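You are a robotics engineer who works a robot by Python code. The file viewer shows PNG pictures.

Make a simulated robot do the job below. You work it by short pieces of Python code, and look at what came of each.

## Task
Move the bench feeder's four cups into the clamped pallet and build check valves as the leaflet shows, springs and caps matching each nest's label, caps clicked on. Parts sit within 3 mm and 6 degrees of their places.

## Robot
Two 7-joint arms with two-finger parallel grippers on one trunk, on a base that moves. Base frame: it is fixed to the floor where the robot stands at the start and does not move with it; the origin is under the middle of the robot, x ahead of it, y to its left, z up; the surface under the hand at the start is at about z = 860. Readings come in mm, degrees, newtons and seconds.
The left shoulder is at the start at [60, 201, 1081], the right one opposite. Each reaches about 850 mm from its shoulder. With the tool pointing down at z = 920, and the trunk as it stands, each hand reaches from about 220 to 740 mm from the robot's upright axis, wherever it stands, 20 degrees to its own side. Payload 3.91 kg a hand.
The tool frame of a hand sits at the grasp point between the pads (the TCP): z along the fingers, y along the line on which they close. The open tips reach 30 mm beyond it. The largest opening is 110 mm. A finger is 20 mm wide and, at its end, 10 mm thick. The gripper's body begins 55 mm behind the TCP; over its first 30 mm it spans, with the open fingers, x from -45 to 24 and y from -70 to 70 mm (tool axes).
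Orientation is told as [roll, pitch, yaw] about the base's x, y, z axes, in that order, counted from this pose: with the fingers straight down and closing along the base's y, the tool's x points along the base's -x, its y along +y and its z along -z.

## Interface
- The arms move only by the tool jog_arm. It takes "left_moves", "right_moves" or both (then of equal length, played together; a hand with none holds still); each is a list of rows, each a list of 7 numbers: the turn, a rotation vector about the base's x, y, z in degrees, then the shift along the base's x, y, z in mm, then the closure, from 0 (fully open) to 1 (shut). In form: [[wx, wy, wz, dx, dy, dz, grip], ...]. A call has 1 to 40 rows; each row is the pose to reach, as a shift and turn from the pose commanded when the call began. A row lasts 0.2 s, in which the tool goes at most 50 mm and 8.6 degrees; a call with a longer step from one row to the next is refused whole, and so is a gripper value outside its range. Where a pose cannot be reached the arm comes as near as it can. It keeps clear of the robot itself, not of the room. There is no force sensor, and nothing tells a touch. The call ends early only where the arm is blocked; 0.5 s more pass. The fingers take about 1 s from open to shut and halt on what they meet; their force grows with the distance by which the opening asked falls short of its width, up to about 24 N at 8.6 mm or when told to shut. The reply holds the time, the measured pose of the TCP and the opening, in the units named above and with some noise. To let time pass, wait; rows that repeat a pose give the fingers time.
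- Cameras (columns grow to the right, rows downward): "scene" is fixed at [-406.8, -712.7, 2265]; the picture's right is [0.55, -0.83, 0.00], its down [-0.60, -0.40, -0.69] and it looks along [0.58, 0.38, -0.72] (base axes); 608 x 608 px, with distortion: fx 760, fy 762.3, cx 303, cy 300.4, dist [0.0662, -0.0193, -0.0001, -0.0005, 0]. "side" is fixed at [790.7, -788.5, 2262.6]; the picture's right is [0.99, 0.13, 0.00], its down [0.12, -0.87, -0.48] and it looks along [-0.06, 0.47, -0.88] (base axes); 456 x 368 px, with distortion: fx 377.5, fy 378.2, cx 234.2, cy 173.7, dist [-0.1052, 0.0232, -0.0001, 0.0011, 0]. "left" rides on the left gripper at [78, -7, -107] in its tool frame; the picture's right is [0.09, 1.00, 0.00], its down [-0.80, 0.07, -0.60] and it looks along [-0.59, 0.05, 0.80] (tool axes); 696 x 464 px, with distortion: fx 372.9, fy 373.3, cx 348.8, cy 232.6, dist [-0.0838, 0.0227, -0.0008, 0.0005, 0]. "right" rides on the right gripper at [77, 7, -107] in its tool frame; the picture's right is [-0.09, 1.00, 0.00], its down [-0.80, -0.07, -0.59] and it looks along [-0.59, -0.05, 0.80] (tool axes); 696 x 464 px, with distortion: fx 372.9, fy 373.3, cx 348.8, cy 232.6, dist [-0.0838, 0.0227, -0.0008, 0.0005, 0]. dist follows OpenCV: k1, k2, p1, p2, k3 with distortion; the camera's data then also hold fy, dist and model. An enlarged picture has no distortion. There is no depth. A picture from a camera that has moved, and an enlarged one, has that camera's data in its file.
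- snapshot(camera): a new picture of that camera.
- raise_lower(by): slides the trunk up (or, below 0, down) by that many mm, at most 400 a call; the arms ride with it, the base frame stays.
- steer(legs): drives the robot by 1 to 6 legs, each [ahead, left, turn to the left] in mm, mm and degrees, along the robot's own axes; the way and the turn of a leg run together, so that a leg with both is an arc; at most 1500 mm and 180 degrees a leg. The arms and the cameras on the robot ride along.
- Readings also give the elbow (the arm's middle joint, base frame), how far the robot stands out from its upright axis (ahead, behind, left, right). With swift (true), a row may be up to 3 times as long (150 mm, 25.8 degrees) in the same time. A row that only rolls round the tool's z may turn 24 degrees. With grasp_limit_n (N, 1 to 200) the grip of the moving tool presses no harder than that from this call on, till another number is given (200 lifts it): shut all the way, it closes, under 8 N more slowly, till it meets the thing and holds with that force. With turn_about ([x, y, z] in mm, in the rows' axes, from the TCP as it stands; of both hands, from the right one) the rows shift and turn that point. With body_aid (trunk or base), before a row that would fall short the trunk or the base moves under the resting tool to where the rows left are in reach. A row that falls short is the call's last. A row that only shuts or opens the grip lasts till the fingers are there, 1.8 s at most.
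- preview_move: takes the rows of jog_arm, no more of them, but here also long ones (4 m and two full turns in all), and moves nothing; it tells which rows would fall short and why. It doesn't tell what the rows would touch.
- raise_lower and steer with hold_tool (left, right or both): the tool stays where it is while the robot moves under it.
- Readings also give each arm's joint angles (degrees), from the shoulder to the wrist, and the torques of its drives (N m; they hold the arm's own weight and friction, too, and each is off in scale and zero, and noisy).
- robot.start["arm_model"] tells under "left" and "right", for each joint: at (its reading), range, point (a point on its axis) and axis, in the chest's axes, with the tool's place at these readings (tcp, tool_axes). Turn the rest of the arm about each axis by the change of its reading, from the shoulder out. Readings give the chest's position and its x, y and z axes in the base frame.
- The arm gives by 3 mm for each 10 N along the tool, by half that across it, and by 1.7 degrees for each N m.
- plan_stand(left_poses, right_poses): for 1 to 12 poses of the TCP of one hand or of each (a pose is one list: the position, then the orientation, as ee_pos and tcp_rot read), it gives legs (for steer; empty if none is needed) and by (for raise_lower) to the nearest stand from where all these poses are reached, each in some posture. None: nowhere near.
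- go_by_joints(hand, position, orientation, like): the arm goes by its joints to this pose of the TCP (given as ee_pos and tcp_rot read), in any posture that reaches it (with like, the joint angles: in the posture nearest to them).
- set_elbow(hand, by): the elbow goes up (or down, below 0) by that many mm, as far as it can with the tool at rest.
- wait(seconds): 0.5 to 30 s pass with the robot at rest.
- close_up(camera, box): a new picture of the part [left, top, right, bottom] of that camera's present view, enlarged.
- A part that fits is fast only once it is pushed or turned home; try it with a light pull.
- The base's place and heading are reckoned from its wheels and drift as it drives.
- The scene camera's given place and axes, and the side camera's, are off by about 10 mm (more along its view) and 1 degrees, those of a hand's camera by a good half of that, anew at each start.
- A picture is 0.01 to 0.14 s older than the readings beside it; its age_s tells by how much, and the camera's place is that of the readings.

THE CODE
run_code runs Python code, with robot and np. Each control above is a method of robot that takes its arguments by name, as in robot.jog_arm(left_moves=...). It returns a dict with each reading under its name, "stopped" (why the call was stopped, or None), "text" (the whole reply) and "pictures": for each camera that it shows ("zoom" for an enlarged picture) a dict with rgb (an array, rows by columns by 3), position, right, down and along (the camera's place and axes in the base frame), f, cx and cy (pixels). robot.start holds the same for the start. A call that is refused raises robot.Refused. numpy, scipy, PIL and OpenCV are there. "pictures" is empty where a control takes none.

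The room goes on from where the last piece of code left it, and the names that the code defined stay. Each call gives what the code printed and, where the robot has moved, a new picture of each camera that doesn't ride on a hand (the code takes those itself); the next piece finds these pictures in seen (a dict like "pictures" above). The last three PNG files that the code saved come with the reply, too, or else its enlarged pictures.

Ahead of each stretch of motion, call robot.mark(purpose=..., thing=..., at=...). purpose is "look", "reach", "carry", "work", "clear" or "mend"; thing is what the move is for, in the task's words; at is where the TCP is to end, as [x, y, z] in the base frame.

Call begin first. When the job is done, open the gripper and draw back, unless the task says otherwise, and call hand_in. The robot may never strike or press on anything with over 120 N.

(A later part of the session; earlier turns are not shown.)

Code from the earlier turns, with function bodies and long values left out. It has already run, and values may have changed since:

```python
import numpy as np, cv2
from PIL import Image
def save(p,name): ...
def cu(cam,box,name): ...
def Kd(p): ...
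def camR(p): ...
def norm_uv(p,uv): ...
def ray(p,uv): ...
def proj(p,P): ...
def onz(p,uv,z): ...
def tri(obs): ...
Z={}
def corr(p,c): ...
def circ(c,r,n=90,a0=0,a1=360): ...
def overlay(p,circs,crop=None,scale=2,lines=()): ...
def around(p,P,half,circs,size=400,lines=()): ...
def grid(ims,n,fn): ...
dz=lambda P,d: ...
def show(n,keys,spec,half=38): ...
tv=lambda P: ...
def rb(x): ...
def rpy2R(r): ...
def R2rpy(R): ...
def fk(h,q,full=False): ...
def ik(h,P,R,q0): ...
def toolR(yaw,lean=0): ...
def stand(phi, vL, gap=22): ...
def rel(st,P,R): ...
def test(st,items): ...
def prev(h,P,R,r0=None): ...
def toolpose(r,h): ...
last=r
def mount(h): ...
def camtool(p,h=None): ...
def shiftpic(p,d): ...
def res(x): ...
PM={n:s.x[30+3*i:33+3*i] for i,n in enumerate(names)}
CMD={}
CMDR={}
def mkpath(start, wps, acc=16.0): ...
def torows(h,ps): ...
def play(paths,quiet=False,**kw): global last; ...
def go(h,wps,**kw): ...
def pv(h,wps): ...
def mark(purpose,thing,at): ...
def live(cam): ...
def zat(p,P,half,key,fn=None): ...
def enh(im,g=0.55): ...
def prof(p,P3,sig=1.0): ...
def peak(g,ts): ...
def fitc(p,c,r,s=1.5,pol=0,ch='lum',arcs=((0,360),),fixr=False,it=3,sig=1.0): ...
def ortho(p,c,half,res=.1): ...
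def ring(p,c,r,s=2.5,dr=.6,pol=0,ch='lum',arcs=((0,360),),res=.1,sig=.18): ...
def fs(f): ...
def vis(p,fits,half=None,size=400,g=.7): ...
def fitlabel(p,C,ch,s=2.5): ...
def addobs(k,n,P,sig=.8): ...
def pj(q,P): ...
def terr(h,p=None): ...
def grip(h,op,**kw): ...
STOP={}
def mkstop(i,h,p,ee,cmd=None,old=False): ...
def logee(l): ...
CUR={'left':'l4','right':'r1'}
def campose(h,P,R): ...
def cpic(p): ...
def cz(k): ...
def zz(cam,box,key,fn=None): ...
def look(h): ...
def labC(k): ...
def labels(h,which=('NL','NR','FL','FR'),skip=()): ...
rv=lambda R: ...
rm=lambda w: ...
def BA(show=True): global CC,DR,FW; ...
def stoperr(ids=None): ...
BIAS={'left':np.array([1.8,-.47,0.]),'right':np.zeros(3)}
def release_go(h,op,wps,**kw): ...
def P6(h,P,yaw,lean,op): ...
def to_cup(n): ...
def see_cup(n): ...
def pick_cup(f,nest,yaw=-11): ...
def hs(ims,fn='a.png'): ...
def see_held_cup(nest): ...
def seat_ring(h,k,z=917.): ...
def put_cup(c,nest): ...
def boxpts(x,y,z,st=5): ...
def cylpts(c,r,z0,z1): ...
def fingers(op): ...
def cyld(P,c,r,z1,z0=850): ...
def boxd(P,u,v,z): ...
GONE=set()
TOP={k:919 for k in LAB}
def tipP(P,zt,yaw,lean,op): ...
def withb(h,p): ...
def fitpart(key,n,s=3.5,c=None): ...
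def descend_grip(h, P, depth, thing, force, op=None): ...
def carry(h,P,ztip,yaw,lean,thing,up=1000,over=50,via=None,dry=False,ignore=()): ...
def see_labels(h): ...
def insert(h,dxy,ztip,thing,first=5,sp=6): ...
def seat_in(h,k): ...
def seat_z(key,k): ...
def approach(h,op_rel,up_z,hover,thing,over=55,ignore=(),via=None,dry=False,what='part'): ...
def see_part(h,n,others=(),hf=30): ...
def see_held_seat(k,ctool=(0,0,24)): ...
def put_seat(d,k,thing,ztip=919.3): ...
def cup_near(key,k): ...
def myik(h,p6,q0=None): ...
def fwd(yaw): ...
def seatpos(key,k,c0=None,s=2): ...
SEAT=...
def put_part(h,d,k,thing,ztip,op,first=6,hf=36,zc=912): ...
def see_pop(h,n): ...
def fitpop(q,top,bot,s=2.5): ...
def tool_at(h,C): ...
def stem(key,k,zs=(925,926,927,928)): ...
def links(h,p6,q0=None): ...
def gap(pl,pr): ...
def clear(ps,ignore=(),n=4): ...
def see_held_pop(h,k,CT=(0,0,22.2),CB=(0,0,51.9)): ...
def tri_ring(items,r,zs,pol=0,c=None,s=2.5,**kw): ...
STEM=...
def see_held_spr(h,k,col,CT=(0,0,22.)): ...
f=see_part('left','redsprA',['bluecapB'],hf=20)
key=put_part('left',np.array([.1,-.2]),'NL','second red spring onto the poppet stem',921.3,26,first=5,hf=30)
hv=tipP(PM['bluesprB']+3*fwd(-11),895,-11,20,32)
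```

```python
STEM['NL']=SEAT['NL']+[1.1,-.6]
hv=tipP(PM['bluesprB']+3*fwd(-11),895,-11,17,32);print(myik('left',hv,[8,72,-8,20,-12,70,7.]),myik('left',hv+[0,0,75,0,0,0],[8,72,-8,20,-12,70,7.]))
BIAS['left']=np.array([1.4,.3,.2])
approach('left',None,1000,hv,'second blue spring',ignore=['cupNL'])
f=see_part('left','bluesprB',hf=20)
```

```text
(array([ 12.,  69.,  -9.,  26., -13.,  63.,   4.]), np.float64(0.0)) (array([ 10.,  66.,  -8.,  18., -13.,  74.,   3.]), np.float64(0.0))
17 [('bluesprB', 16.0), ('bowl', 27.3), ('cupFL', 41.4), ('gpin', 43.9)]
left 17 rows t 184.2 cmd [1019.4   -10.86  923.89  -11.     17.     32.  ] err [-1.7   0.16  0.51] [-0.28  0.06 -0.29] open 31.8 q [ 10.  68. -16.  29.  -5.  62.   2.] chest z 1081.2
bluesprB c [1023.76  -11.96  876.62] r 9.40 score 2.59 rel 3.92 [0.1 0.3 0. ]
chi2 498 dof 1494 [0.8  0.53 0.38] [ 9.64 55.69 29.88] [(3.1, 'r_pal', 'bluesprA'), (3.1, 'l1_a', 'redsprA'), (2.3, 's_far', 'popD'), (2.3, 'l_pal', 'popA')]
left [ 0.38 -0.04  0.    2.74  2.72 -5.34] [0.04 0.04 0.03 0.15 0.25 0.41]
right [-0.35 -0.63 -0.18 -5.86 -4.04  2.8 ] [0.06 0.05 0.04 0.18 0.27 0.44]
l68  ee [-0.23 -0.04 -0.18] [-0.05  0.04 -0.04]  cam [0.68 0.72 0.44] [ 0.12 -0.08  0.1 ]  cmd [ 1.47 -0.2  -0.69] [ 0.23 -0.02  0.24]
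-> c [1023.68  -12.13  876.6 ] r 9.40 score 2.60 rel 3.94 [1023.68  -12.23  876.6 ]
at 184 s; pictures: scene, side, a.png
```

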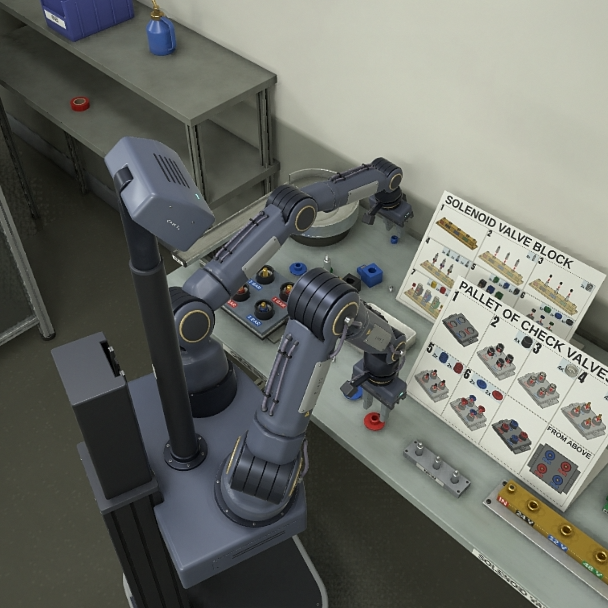

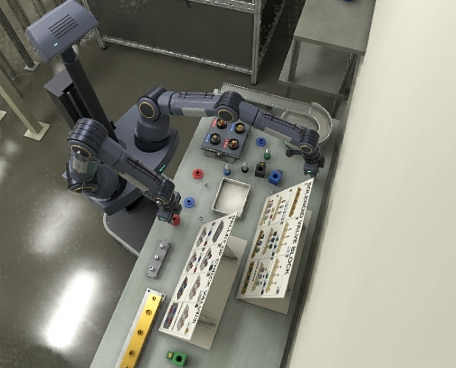

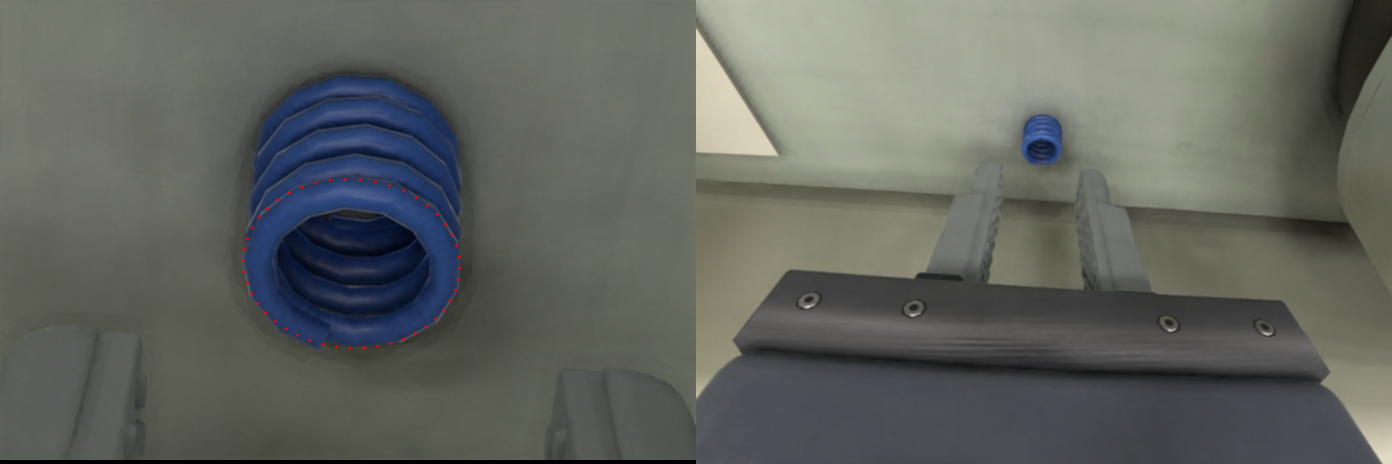

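```python
descend_grip('left',f['c']+2*fwd(-11),7.5,'second blue spring',10);GONE.add('bluesprB')
Rn=toolR(-11,17);CT=Rn.T@(-2*fwd(-11)+[0,0,7.5])+[0,0,30];print(CT)
BIAS['left']=np.array([2.,-.1,-.2])
carry('left',np.r_[STEM['FL'],0]+2*fwd(-11),946,-11,17,'second blue spring to the far-left poppet',up=1000,over=20)
dd,CB=see_held_spr('left','FL','blue',CT)
```

```text
left 1 rows t 186.6 cmd [1018.52  -10.88  897.09  -11.     17.      0.  ] err [-3.72 -0.82 -0.99] [-0.02 -0.1  -0.2 ] open 18.6 q [ 11.  69. -16.  31.  -5.  58.   2.] chest z 1081.2
[-0.28  0.   22.24]
15 [('cupFL', 14.9), ('bowl', 26.8), ('gpin', 43.4), ('pallet', 47.9)]
left 15 rows t 190.3 cmd [679.95 174.14 974.49 -11.    17.     0.  ] err [-1.55  2.56  0.61] [-0.02 -0.1  -0.2 ] open 18.6 q [  4.   2. -29. 126. -23.  26.  -1.] chest z 1081.7
[('FL', array([0.57, 1.13])), ('FR', array([0.51, 1.01]))]
chi2 504 dof 1516 [0.78 0.53 0.38] [ 9.64 55.7  29.87] [(3.1, 'r_pal', 'bluesprA'), (3.1, 'l1_a', 'redsprA'), (2.3, 's_far', 'popD'), (2.3, 'l_pal', 'popA')]
left [ 0.38 -0.04 -0.    2.73  2.73 -5.39] [0.04 0.04 0.03 0.15 0.24 0.4 ]
right [-0.35 -0.63 -0.18 -5.87 -4.04  2.76] [0.06 0.05 0.04 0.18 0.27 0.43]
l69  ee [0.44 1.2  0.42] [ 0.03 -0.   -0.04]  cam [ 0.34  0.79 -0.08] [ 0.02 -0.02  0.03]  cmd [ 1.99 -1.36 -0.19] [0.05 0.1  0.16]
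c [686.24 174.08 952.21] r 9.25 score 1.30 rel 1.77 [-1.42  0.21 23.95]
c [686.64 173.88 952.21] r 7.00 score 1.88 rel 2.62 [-1.83  0.09 24.08]
c [686.04 173.98 938.01] r 9.40 score 3.06 rel 3.44 [ 2.93  0.08 37.47]
cup c [684.35 173.55 918.83] r 20.55 score 0.60 rel 1.34 stem [684.6  172.95]
tips [686.61 173.78 946.01]
correction [-1.54 -1.08]
at 190 s; pictures: scene, side, a.png
```

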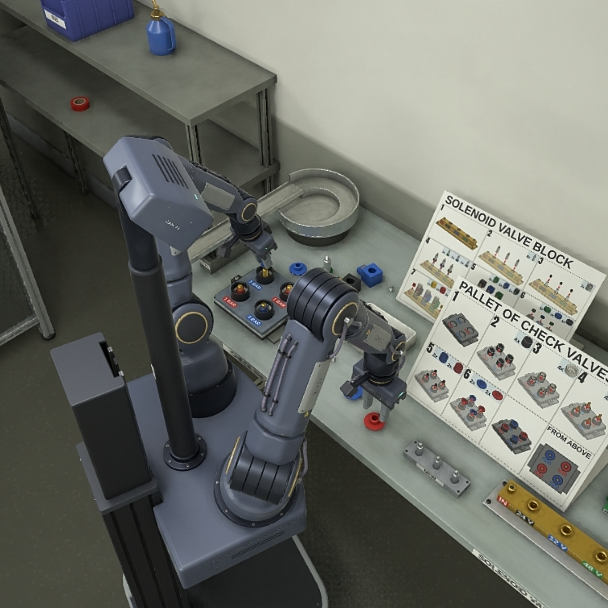

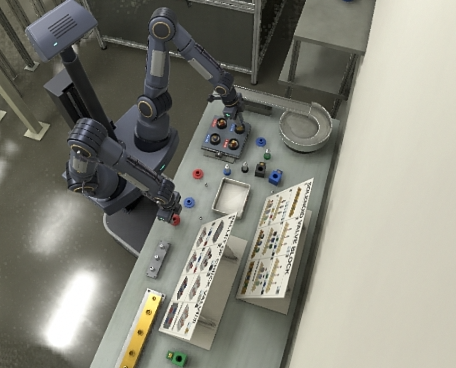

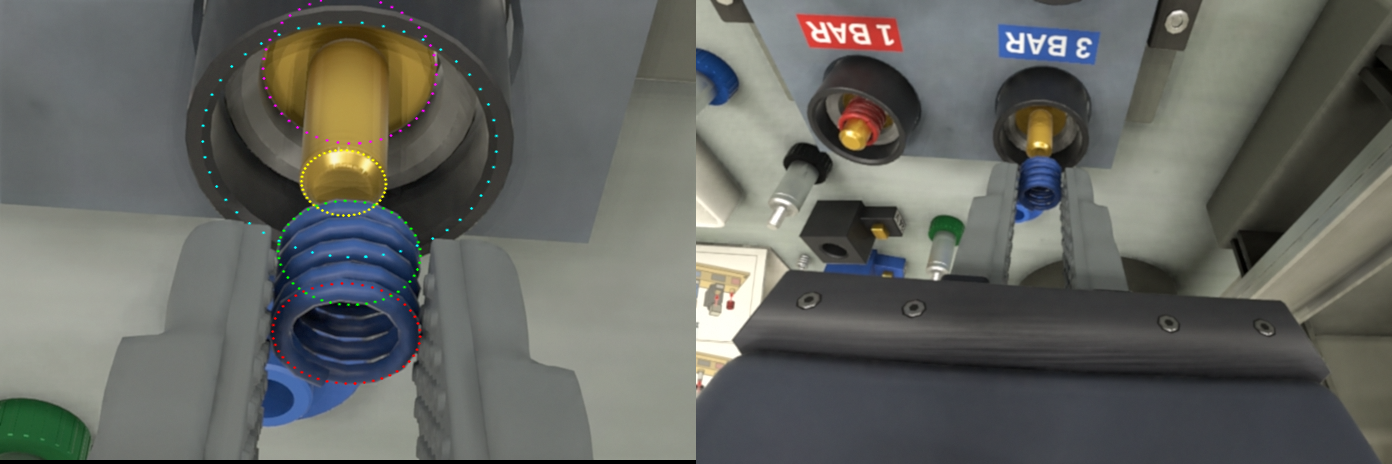

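```python
key=put_part('left',np.array([-1.,-.5]),'FL','second blue spring onto the poppet stem',923.8,26,first=5,hf=30);stem(key,'FL',(927,))
```

```text
left 4 rows t 191.5 cmd [678.95 173.64 952.28 -11.    17.     0.  ] err [0.45 0.96 0.22] [-0.02 -0.1   0.  ] open 18.6 q [  5.   6. -30. 127. -21.  21.  -3.] chest z 1081.7
[-2.47, -4.44, 0.89, -5.73, -0.09, -0.41, 0.06] [-2.44, -6.07, 0.57, -5.23, -0.16, -0.3, 0.01]
l70  ee [1.84 1.07 0.33] [ 0.   -0.05  0.09]  cam [ 0.41 -0.16  0.55] [ 0.01  0.02 -0.01]  cmd [1.39 0.11 0.11] [0.02 0.04 0.09]
927 [ 1.2 -0.8] 4.17
at 193 s; pictures: scene, side, a.png
```

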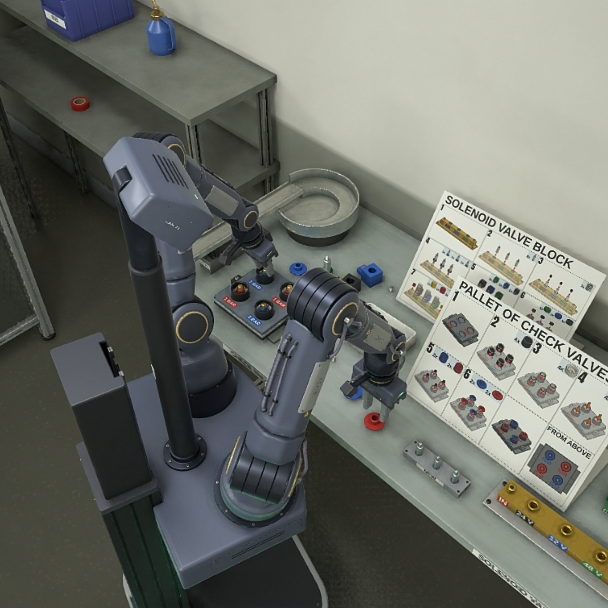

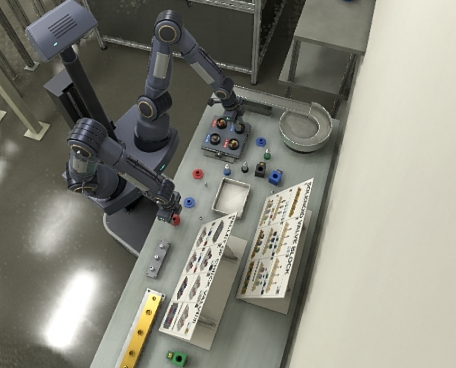

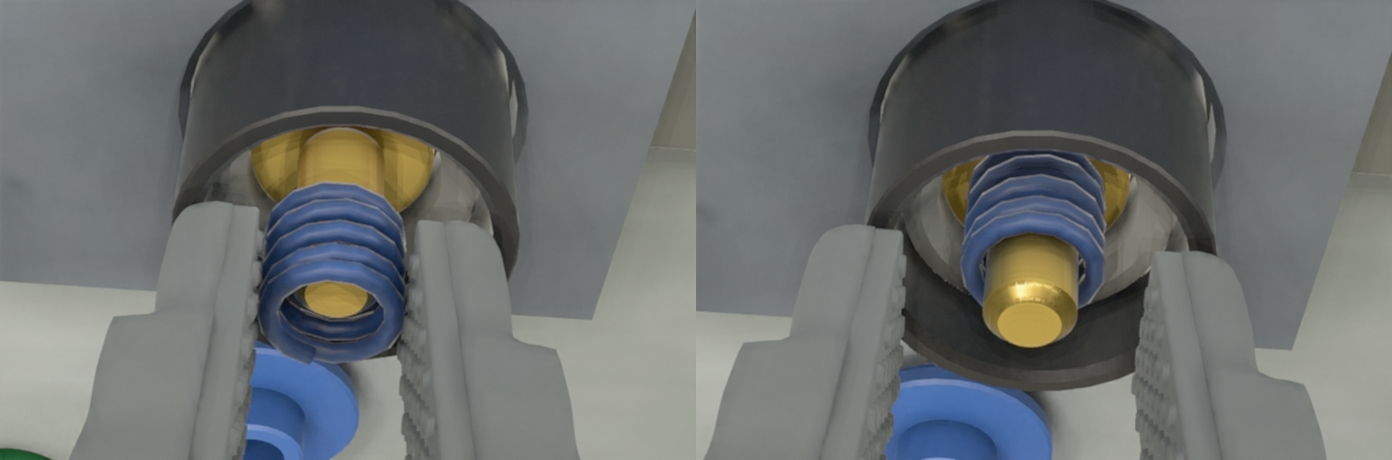

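```python
STEM['FL']=SEAT['FL']+[1.,-.7]
s=live('scene');zat(s,dz(PM['bluecapA'],-10),34,'s_capA')
for key,n in(('l60_bluecapB','bluecapB'),('l64_bluecapB','bluecapB'),('r52_redcapB','redcapB'),('l42_redcapA','redcapA')):
    q=cz(key);c=PM[n];col=n[:-4];print(key,c)
    for d in(-10,-11,-12,-13,-14):
        g=ring(q,dz(c,d),22.7,dr=.5,s=2.5,pol=-1,ch=col,arcs=((100,260),));print('  disc top',d,np.round(g['c'][:2]-c[:2],1),round(g['r'],1),end='')
    print()
    for d in(-14,-15,-16,-17):
        g=ring(q,dz(c,d),22.7,dr=0,s=2.5,pol=-1,ch=col,arcs=((-70,70),));print('  disc bot',d,np.round(g['c'][:2]-c[:2],1),end='')
    print()
ims=[]
for key,n in(('l64_bluecapB','bluecapB'),('r52_redcapB','redcapB'),('s_capA','bluecapA')):
    c=PM[n];ims.append(around(cz(key),dz(c,-10),30,[(c,6.9),(dz(c,-.8),11.7),(dz(c,-11),11.7),(dz(c,-12),22.7),(dz(c,-15),22.7)],460))
hs(ims)
```

```text
l60_bluecapB [782.86 140.54 880.86]
  disc top -10 [-0.6  0.8] 22.7  disc top -11 [-0.2  0.2] 22.8  disc top -12 [ 0.1 -0.2] 23.0  disc top -13 [ 0.4 -0.8] 23.1  disc top -14 [ 0.7 -1.4] 23.2
  disc bot -14 [-0.3  0.4]  disc bot -15 [-0.1  0. ]  disc bot -16 [ 0.1 -0.5]  disc bot -17 [ 0.3 -0.9]
l64_bluecapB [782.86 140.54 880.86]
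  disc top -10 [-1.4 -0.7] 22.6  disc top -11 [-0.8 -0.3] 22.8  disc top -12 [-0.1  0.1] 22.9  disc top -13 [0.7 0.5] 23.0  disc top -14 [1.3 0.8] 23.2
  disc bot -14 [-0.9 -0.4]  disc bot -15 [-0.4 -0.1]  disc bot -16 [0.1 0.2]  disc bot -17 [0.7 0.5]
r52_redcapB [ 481.12 -274.03  880.89]
  disc top -10 [-1.3 -0.5] 22.5  disc top -11 [-0.6 -0.2] 22.7  disc top -12 [0.2 0.1] 22.8  disc top -13 [1.  0.4] 22.9  disc top -14 [1.8 0.7] 23.0
  disc bot -14 [-0.8 -0.2]  disc bot -15 [-0.2  0. ]  disc bot -16 [0.4 0.2]  disc bot -17 [1.  0.4]
l42_redcapA [535.46 -55.94 880.68]
  disc top -10 [-0.2  0.4] 22.6  disc top -11 [-0.1  0.2] 22.8  disc top -12 [ 0.  -0.1] 23.0  disc top -13 [ 0.2 -0.6] 23.0  disc top -14 [ 0.3 -0.9] 23.2
  disc bot -14 [ 0.3 -0.3]  disc bot -15 [ 0.4 -0.5]  disc bot -16 [ 0.5 -0.7]  disc bot -17 [ 0.3 -0.4]
at 193 s; pictures: a.png
```

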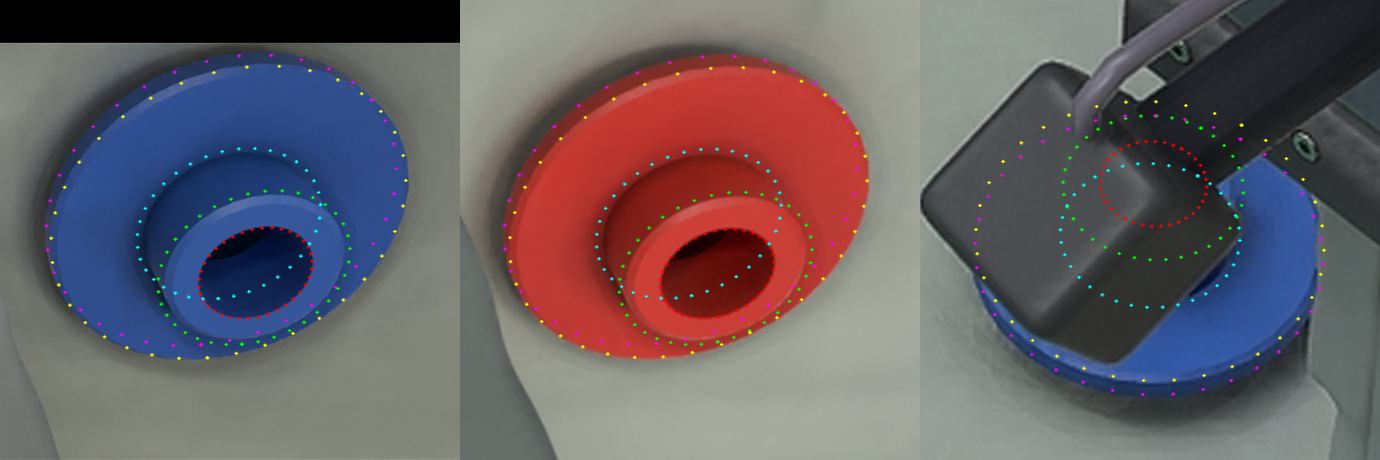

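```python
def fitcap(q,c,col,s=3):
    h=ring(q,c,6.8,dr=.2,s=s,pol=1,ch=col);d=ring(q,dz(c,-11.6),22.9,dr=.15,s=s,pol=-1,ch=col,arcs=((100,260),));b=ring(q,dz(c,-15.3),22.8,dr=0,s=s,pol=-1,ch=col,arcs=((-70,70),))
    return h,d,b
def see_cap(h,n):
    p=look(h);lb=labels(h);key=CUR[h]+'_'+n;q=zat(p,dz(PM[n],-10),34,key);hh,d,b=fitcap(q,PM[n],n[:-4]);addobs(key,n,dz(d['c'],11.6),2);BA(False);stoperr([CUR[h]])
    q=cz(key);hh,d,b=fitcap(q,PM[n],n[:-4])
    for g in(hh,d,b): print(fs(g))
    hs([overlay(q,[(g['c'],g['r']) for g in(hh,d,b)],scale=1),p['rgb']]);return np.r_[(d['c'][:2]+b['c'][:2])/2,PM[n][2]]
BIAS['left']=np.array([1.7,0,-.1])
approach('left',None,993,tipP(PM['bluecapB'],896,-11,0,36),'blue cap',ignore=['cupFL'])
c=see_cap('left','bluecapB');print(c)
```

```text
8 [('bluecapB', 14.0), ('gpin', 29.2), ('bowl', 38.0), ('cupFR', 46.1)]
left 8 rows t 194.6 cmd [784.56 140.54 925.9  -11.     0.    36.  ] err [-0.96 -0.84 -0.8 ] [-0.02 -0.1  -0.2 ] open 35.7 q [  9.  31. -24.  94.  -8.  47.  -7.] chest z 1080.5
l72  ee [-0.3  -0.33 -0.1 ] [-0.05  0.02 -0.06]  cam [-0.33  1.32 -0.33] [ 0.12 -0.02  0.13]  cmd [0.66 0.51 0.7 ] [-0.03  0.12  0.14]
c [782.69 140.56 880.85] r 6.70 score 1.82 rel 3.39
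c [782.69 140.56 869.25] r 22.80 score 2.62 rel 3.85
c [783.09 140.46 865.55] r 22.80 score 2.60 rel 3.32
[782.89 140.51 880.85]
at 195 s; pictures: scene, side, a.png
```

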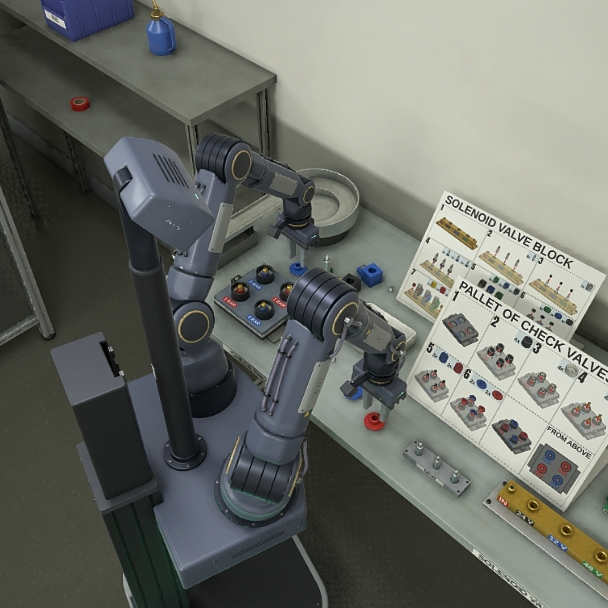

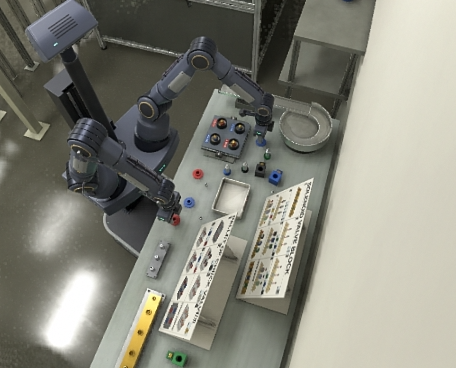

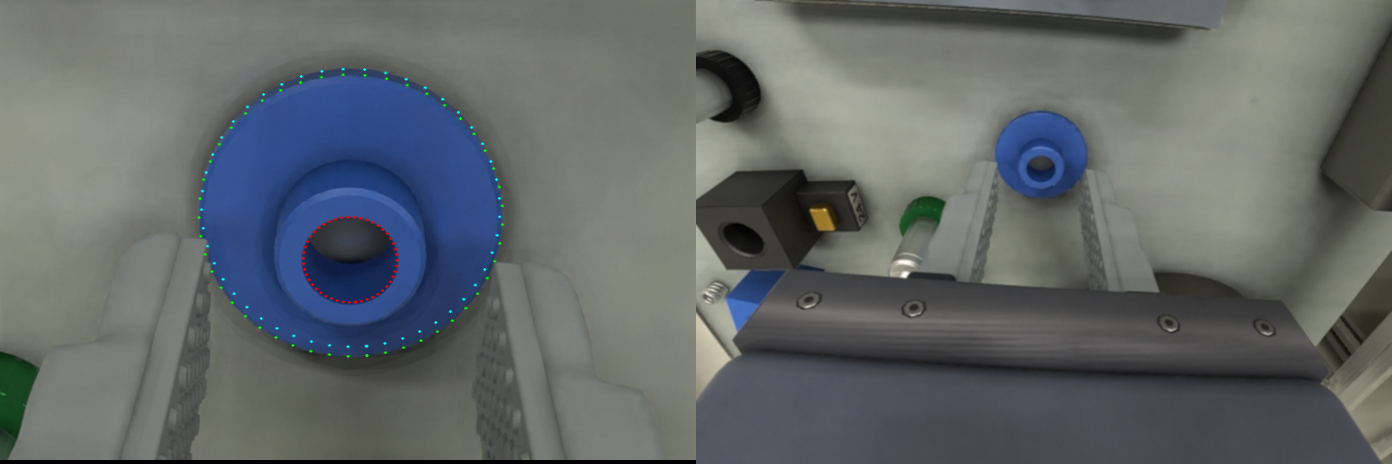

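```python
CUP={'NL':np.array([601.15,189.0]),'NR':np.array([585.5,103.2]),'FL':np.array([684.4,173.45]),'FR':np.array([668.5,87.15])}
def see_held_cap(h,k,col,CT=(0,0,20.5)):
    p,st=see_labels(h);top=st['P']+st['R']@np.array(CT)
    key=CUR[h]+'_held';q=zat(p,dz(top,-26),42,key);hh,d,b=fitcap(q,top,col,2.5)
    d=ring(q,dz(hh['c'],-11.6),22.85,dr=0,s=1.5,pol=-1,ch=col,arcs=((135,225),))
    for g in(hh,d,b): print(fs(g),st['R'].T@(g['c']-st['P']))
    g=ring(q,np.r_[CUP[k],PM['nNL'][2]+25.2],20.55,dr=0,s=.7,pol=1,arcs=((-55,55),));print('cup',fs(g),CUP[k],'stem',STEM[k]);print('tips',st['P']+30*st['R'][:,2])
    q['rgb']=enh(q['rgb'],.7);hs([overlay(q,[(x['c'],x['r']) for x in(hh,d,b,g)],scale=1),p['rgb']])
    cc=(hh['c'][:2]+d['c'][:2]+b['c'][:2])/3;print('cap',cc,'to cup',CUP[k]-cc);return cc,top[2]
descend_grip('left',c+[.6,0,0],9.5,'blue cap',200);GONE.add('bluecapB')
carry('left',np.r_[CUP['FL'],0],948,-11,0,'blue cap to the far-left valve',up=995,over=15)
cc,zt=see_held_cap('left','FL','blue')
```

```text
left 1 rows t 196.3 cmd [784.09 141.   902.05 -11.     0.     0.  ] err [-1.99 -0.1   0.65] [ 0.   0.  -0.2] open 20.7 q [ 10.  34. -23.  95.  -7.  44.  -7.] chest z 1080.5
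9 [('cupFL', 19.9), ('gpin', 34.9), ('bowl', 39.7), ('pallet', 47.2)]
left 9 rows t 198.4 cmd [686.1  173.45 977.9  -11.     0.     0.  ] err [-3.4   0.45  0.9 ] [ 0.   0.  -0.2] open 20.7 q [  4.  11. -28. 113. -17.  48.  -4.] chest z 1080.5
[('FL', array([-1.21,  0.35])), ('FR', array([-1.13,  0.63]))]
chi2 540 dof 1590 [0.79 0.58 0.38] [ 9.65 55.77 29.8 ] [(3.1, 'r_pal', 'bluesprA'), (3.0, 'l1_a', 'redsprA'), (2.3, 's_far', 'popD'), (2.3, 'l_pal', 'popA')]
left [ 0.38 -0.04 -0.    2.72  2.79 -5.64] [0.04 0.04 0.03 0.15 0.24 0.39]
right [-0.35 -0.62 -0.18 -5.87 -3.97  2.51] [0.06 0.05 0.04 0.18 0.27 0.42]
l73  ee [-1.37 -0.2  -0.35] [-0.04  0.02 -0.03]  cam [-0.16  1.36 -1.14] [0.12 0.06 0.09]  cmd [ 2.03 -0.65 -1.25] [-0.04  0.02  0.17]
c [683.88 174.02 958.65] r 7.00 score 1.50 rel 2.65 [ 0.18 -0.14 20.5 ]
c [683.38 174.32 947.05] r 22.85 score 1.60 rel 2.26 [ 0.73  0.05 32.1 ]
c [683.68 174.12 943.35] r 22.80 score 3.32 rel 3.93 [ 0.4  -0.09 35.8 ]
cup c [684.3  173.55 919.08] r 20.55 score 0.97 rel 1.59 [684.4  173.45] stem [685.05 172.65]
tips [684.08 174.12 949.15]
cap [683.64 174.15] to cup [ 0.76 -0.7 ]
at 198 s; pictures: scene, side, a.png
```

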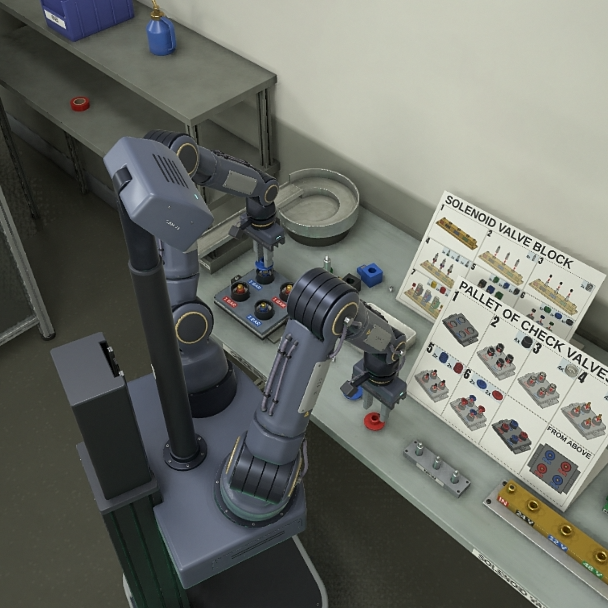

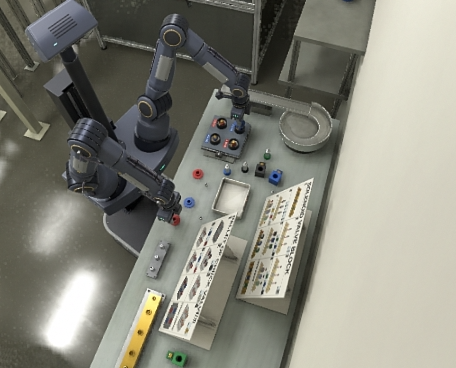

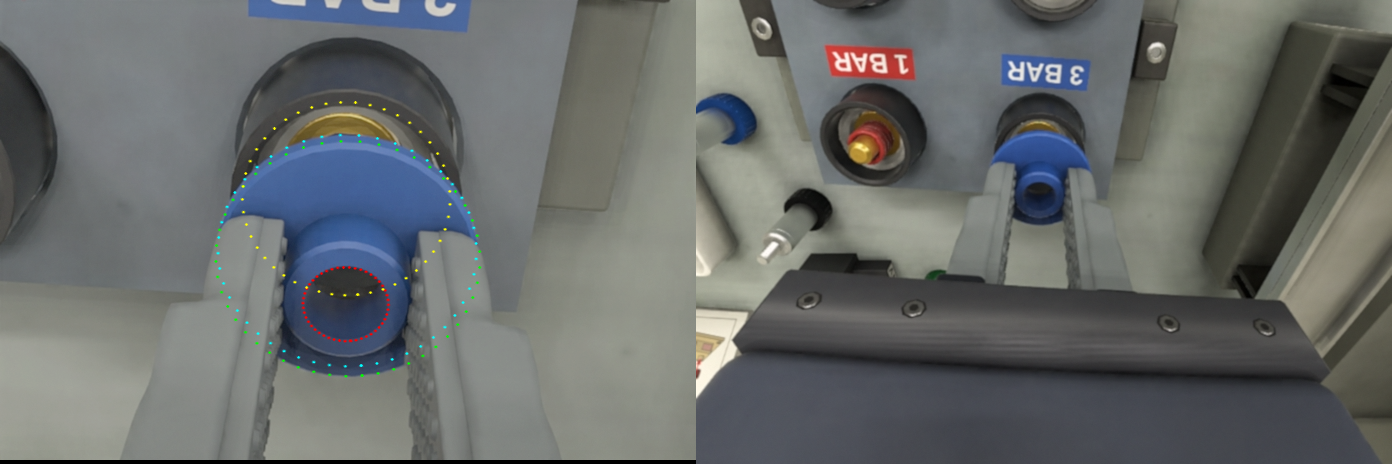

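```python
def cap_state(h,k,col,CT=(0.3,0,20.5),show=True):
    p=look(h);labels(h);BA(False);st=STOP[CUR[h]];top=st['P']+st['R']@np.array(CT)
    key=CUR[h]+'_cap';q=zat(p,np.r_[CUP[k],918],40,key)
    hh=ring(q,top,6.8,dr=.2,s=2,pol=1,ch=col);b=ring(q,dz(top,-15.3),22.8,dr=0,s=2,pol=-1,ch=col,arcs=((-70,70),))
    rim=PM['nNL'][2]+25.2
    print('tool',st['P'],'cmd-true',CMD[h][:3]-st['P'],'tilt',rv(st['R']@CMDR[h].T),'disc bottom - rim %.2f'%(top[2]-15.3-rim),'hole',st['R'].T@(hh['c']-st['P']),'edge',st['R'].T@(b['c']-st['P']),'tq',last[h+'_joint torques'])
    return enh(q['rgb'],.6)
def vmove(h,dzs,sp,dxy=(0,0),hold=0,**kw):
    t=CMD[h].copy();t[:2]+=dxy;t[2]+=dzs;ps=mkpath(CMD[h],[(t,sp,0)])
    if hold: ps=np.vstack([ps]+[ps[-1:]]*hold)
    return play({h:ps},**kw)
a=CMD['left']+[.7,-.6,-6,0,0,0];b=a.copy();b[2]=CMD['left'][2]-14;c_=a.copy();c_[2]=CMD['left'][2]-24.3
mark('carry','blue cap onto the far-left valve',c_);go('left',[(a,10,2),(b,8,0),(c_,4,0)])
im0=cap_state('left','FL','blue');hs([im0])
```

```text
left 5 rows t 199.7 cmd [686.8  172.85 953.6  -11.     0.     0.  ] err [-2.6   0.15  2.1 ] [ 0.04  0.2  -0.1 ] open 20.7 q [  5.  14. -28. 114. -15.  44.  -5.] chest z 1080.3
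tool [684.54 172.98 956.07] cmd-true [ 2.26 -0.13 -2.47] tilt [ 0.08  0.18 -0.13] disc bottom - rim 1.17 hole [ 0.69 -0.08 20.5 ] edge [ 0.35 -0.03 35.8 ] tq [-2.96, -6.12, 0.9, -5.69, 0.17, -0.63, -0.01]
at 200 s; pictures: scene, side, a.png
```

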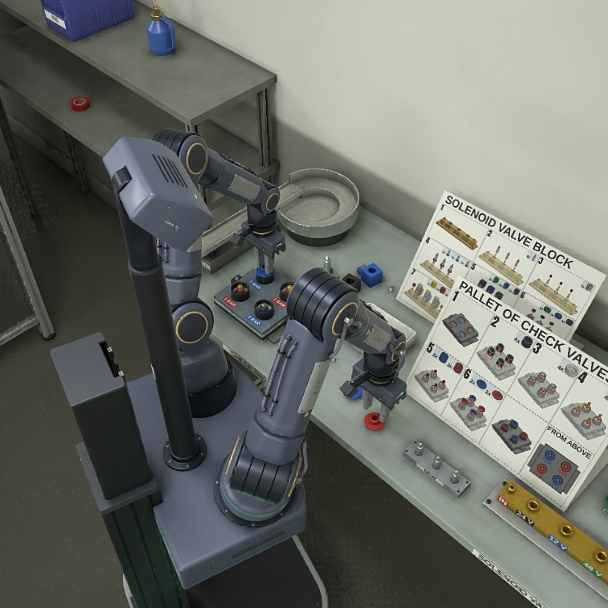

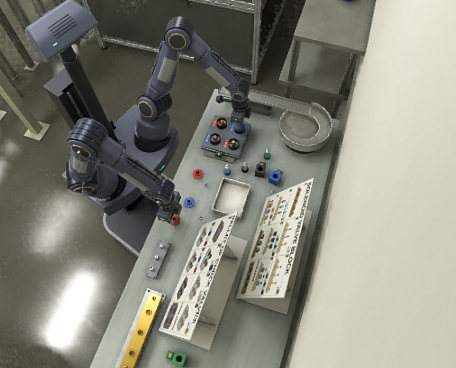

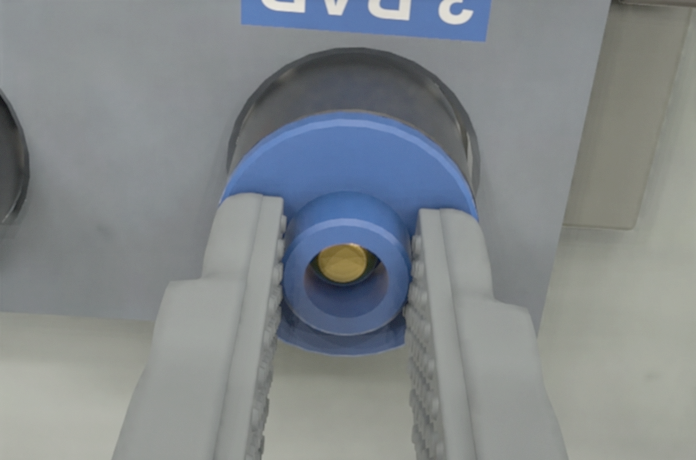

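```python
mark('work','press the blue cap home',CMD['left']-[0,0,6,0,0,0]);vmove('left',-6,2.5)
im1=cap_state('left','FL','blue');hs([im0,im1])
```

```text
left 3 rows t 200.4 cmd [686.8  172.85 947.6  -11.     0.     0.  ] err [-2.1   1.25  7.1 ] [ 0.08 -0.12 -0.2 ] open 21.4 q [  6.  14. -28. 114. -15.  43.  -5.] chest z 1081.9
tool [684.48 173.32 954.62] cmd-true [ 2.32 -0.47 -7.02] tilt [ 0.09 -0.11 -0.15] disc bottom - rim -0.25 hole [-0.01 -0.04 20.5 ] edge [ 0.21 -0.11 35.8 ] tq [-1.67, -2.24, 0.45, -2.17, 0.29, -0.61, 0.01]
at 200 s; pictures: scene, side, a.png
```

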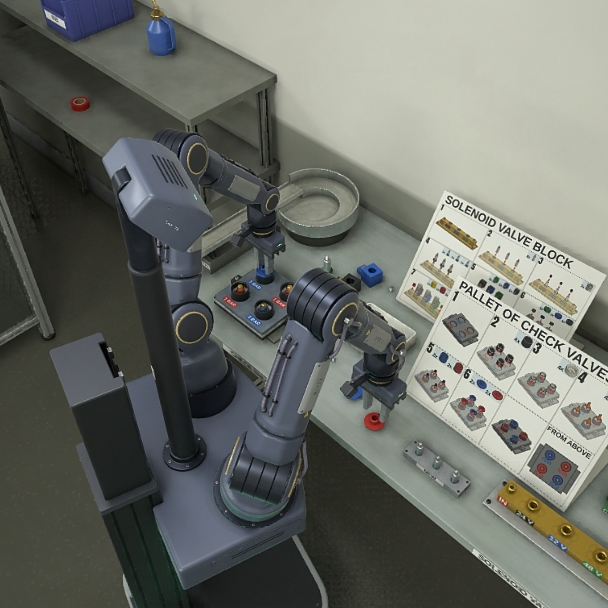

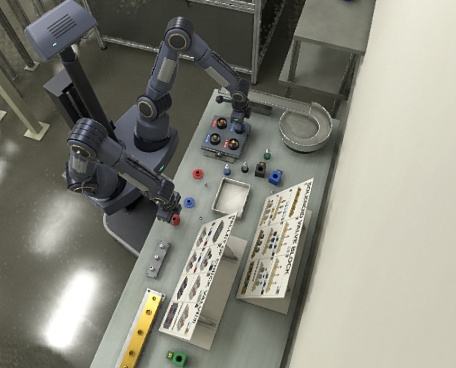

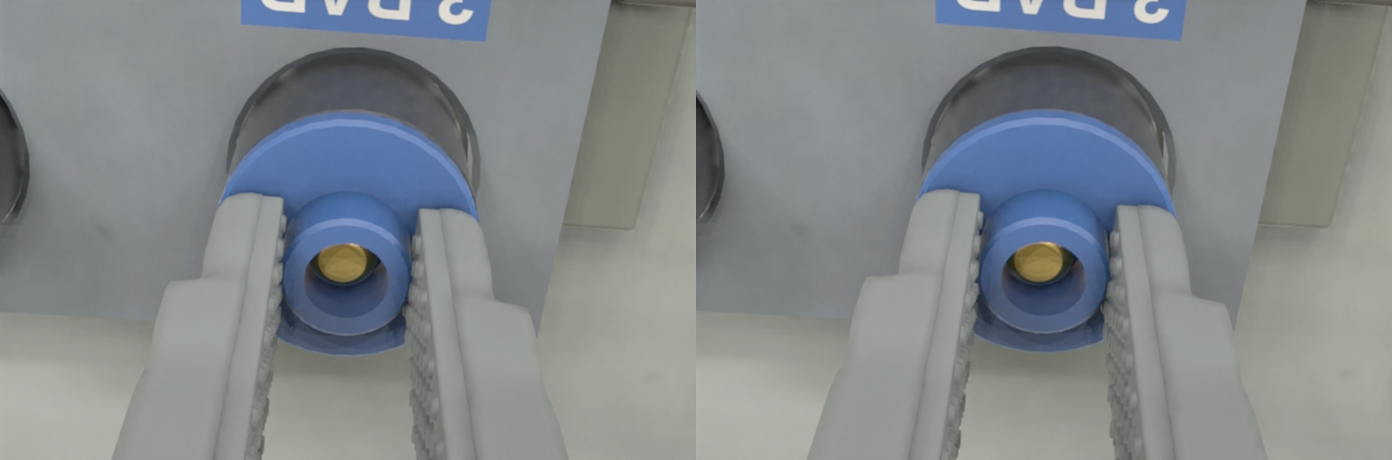

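```python
k1=CUR['left']
mark('work','press the blue cap home',CMD['left']-[0,0,5,0,0,0]);vmove('left',-5,2.5)
im2=cap_state('left','FL','blue');hs([im1,im2])
def capfeat(key,col,CT=(0.3,0,20.5)):
    q=cz(key);st=STOP[Z[key]['stop']];top=st['P']+st['R']@np.array(CT)
    b=ring(q,dz(top,-15.3),22.8,dr=0,s=1.5,pol=-1,ch=col,arcs=((-70,70),),res=.05);d=ring(q,dz(top,-11.6),22.85,dr=0,s=1.5,pol=-1,ch=col,arcs=((160,200),),res=.05)
    return st['R'].T@(b['c']-st['P']),st['R'].T@(d['c']-st['P'])
for key in('l73_held','l74_cap','l75_cap','l76_cap'): print(key,*capfeat(key,'blue'))
```

```text
left 3 rows t 201.2 cmd [686.8  172.85 942.6  -11.     0.     0.  ] err [-2.1   1.25 12.  ] [ 0.08 -0.12 -0.2 ] open 20.6 q [  6.  14. -28. 114. -15.  43.  -5.] chest z 1081.8
tool [684.55 173.29 953.97] cmd-true [  2.25  -0.44 -11.37] tilt [ 0.1  -0.12 -0.14] disc bottom - rim -0.87 hole [-0.21 -0.   20.5 ] edge [ 0.13  0.01 35.8 ] tq [-0.79, 1.07, -0.13, -0.09, 0.37, -1.13, 0.0]
l73_held [ 0.44 -0.09 35.8 ] [ 0.71  0.01 32.1 ]
l74_cap [ 0.35 -0.03 35.8 ] [ 0.43 -0.2  32.1 ]
l75_cap [ 0.22 -0.06 35.8 ] [ 0.09 -0.39 32.1 ]
l76_cap [ 0.12 -0.04 35.8 ] [-0.37 -0.14 32.1 ]
at 201 s; pictures: scene, side, a.png
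```

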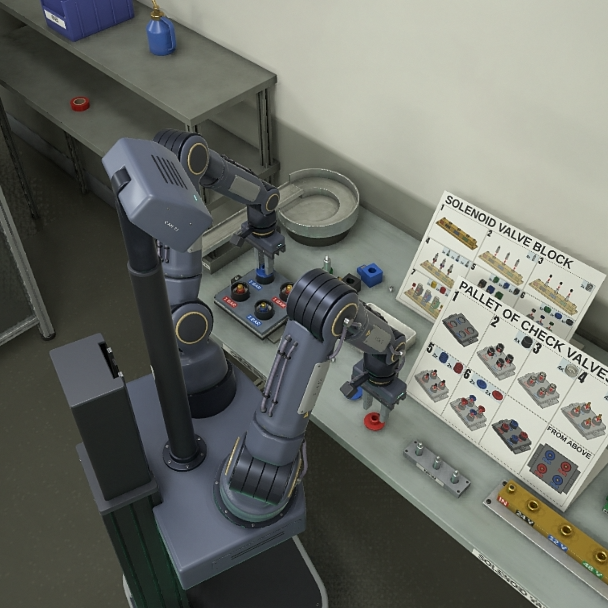

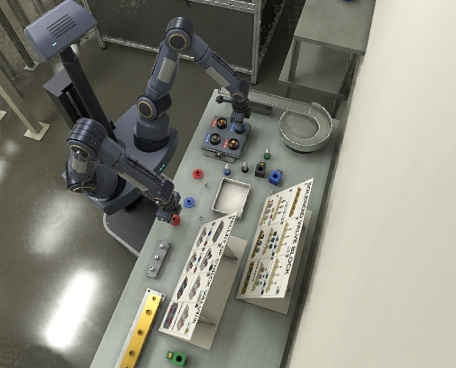

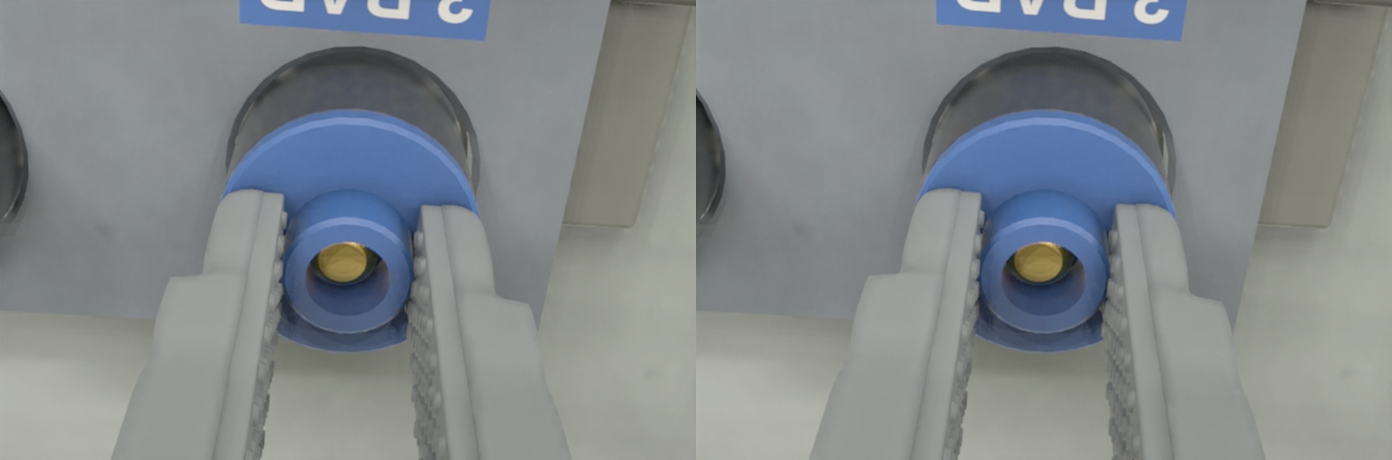

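```python
mark('work','light pull on the blue cap',CMD['left']+[0,0,16,0,0,0]);vmove('left',16,5)
im3=cap_state('left','FL','blue');print(*capfeat(CUR['left']+'_cap','blue'))
def stem_rel(h):
    st=STOP[CUR[h]];q=cz(CUR[h]+'_cap');c=st['P']+st['R']@[0,0,27.];g=ring(q,c,4.0,dr=0,s=3,pol=-1,ch='gold',arcs=((90,270),));return st['R'].T@(g['c']-st['P']),g['score']
print(stem_rel('left'))
s=live('scene');q=zat(s,np.r_[CUP['FL'],915],40,'t1');hs([im2,im3]);hs([enh(q['rgb'],.7)],'b.png')
```

```text
left 4 rows t 202.3 cmd [686.8  172.85 958.6  -11.     0.     0.  ] err [-2.7  -0.05  1.1 ] [ 0.14  0.18 -0.2 ] open 20.6 q [  5.  14. -28. 114. -16.  44.  -4.] chest z 1081.7
tool [684.77 173.17 957.67] cmd-true [ 2.03 -0.32  0.93] tilt [ 0.24  0.1  -0.18] disc bottom - rim 2.80 hole [-0.21 -0.   20.5 ] edge [ 0.07 -0.02 35.8 ] tq [-3.68, -8.03, 0.76, -6.05, 0.11, -0.4, -0.01]
[ 0.06 -0.07 35.8 ] [-0.28 -0.24 32.1 ]
(array([-0.78, -0.86, 26.99]), np.float64(2.830209126075109))
at 202 s; pictures: scene, side, a.png, b.png
```

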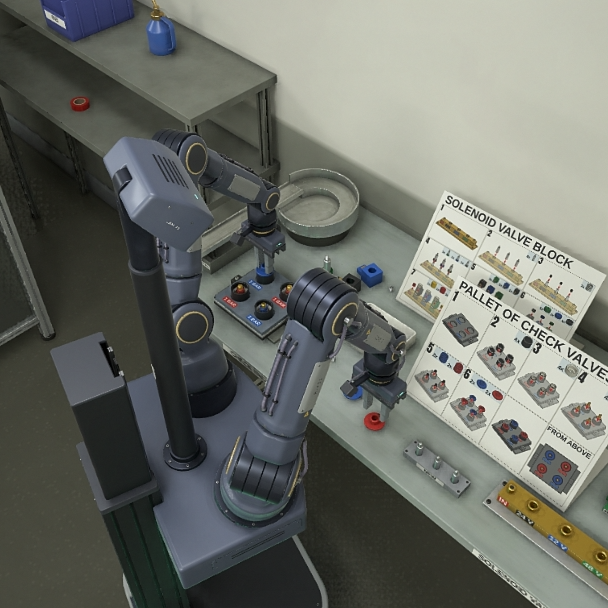

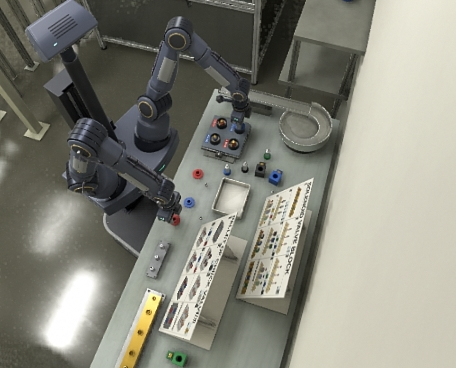

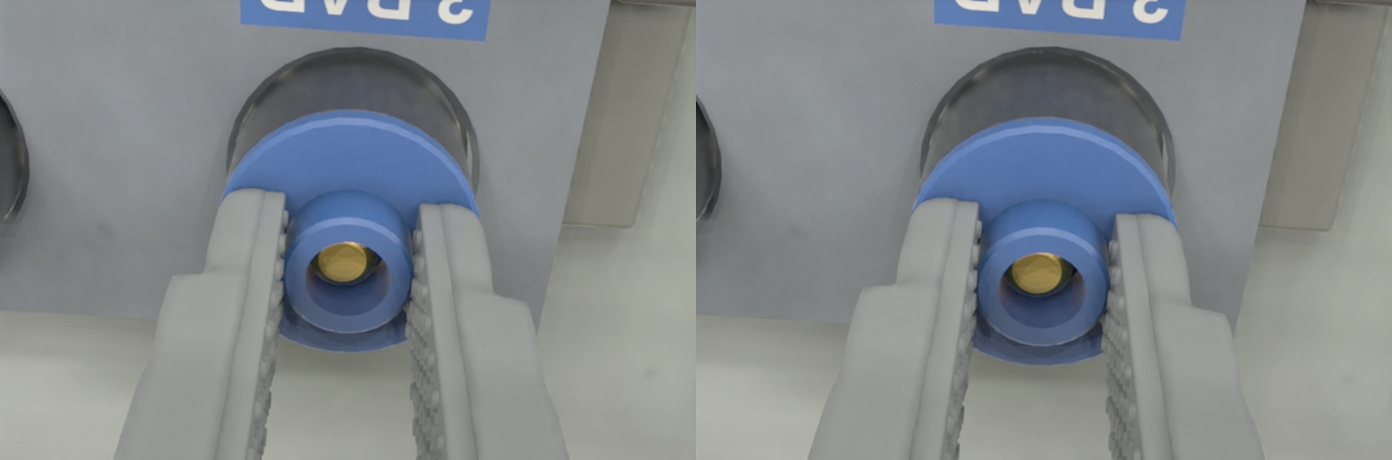

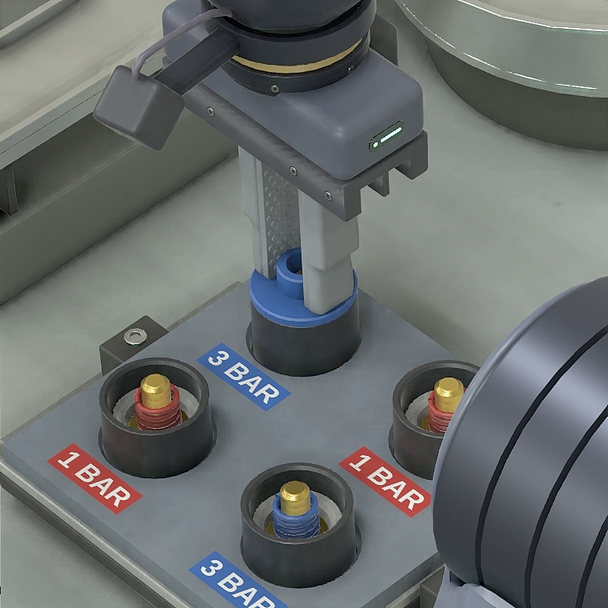

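```python
mark('work','set the valve back in its nest',CMD['left']-[0,0,4.6,0,0,0]);vmove('left',-4.6,3)
mark('clear','blue cap',CMD['left']);grip('left',36,quiet=True)
def final_cap(h,k,col):
    p=look(h);labels(h);BA(False);key=CUR[h]+'_cap'+k;q=zat(p,np.r_[CUP[k],920],40,key);rim=PM['nNL'][2]+25.2
    top=np.r_[CUP[k],rim+15.8];hh,d,b=fitcap(q,top,col,2);d=ring(q,dz(top,-11.6),22.85,dr=0,s=2,pol=-1,ch=col,arcs=((140,220),))
    print('hole',hh['c'][:2]-CUP[k],hh['r'],'far',d['c'][:2]-CUP[k],'near',b['c'][:2]-CUP[k],'tool z',STOP[CUR[h]]['P'][2]);return enh(q['rgb'],.7)
imf=final_cap('left','FL','blue');TOP['FL']=936
hv=tipP(PM['redcapA'],896,-11,0,36);BIAS['left']=np.array([2.,0,-.2])
approach('left',None,1000,hv,'red cap',ignore=['cupFL'])
c=see_cap('left','redcapA');print(c);Image.fromarray(imf).save('b.png')
```

```text
left 2 rows t 203.1 cmd [686.8  172.85 954.   -11.     0.     0.  ] err [-2.3  -0.55  1.6 ] [ 0.14  0.18 -0.2 ] open 20.6 q [  6.  14. -28. 114. -15.  44.  -5.] chest z 1081.9
hole [-0.3  0.1] 6.8 far [-0.2  0. ] near [-0.2  0.1] tool z 954.4071749632068
12 [('redcapA', 14.0), ('cupFR', 42.0), ('cupNR', 42.7), ('cupNL', 58.4)]
left 12 rows t 207.2 cmd [537.46 -55.9  925.8  -11.     0.    36.  ] err [-2.76  0.3  -0.4 ] [ 0.16  0.28 -0.2 ] open 35.9 q [-30.  26. -13. 131. -26.  33.  57.] chest z 1081.2
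l79  ee [-0.14  0.22  0.02] [-0.04  0.04 -0.  ]  cam [-0.34 -0.32 -0.42] [ 0.09 -0.08  0.01]  cmd [ 2.62 -0.08  0.42] [-0.19 -0.23  0.2 ]
c [535.32 -55.88 880.74] r 6.70 score 1.86 rel 3.46
c [535.42 -55.88 869.14] r 22.90 score 2.97 rel 3.96
c [535.52 -55.88 865.44] r 22.80 score 2.99 rel 3.42
[535.47 -55.88 880.74]
at 207 s; pictures: scene, side, a.png, b.png
```

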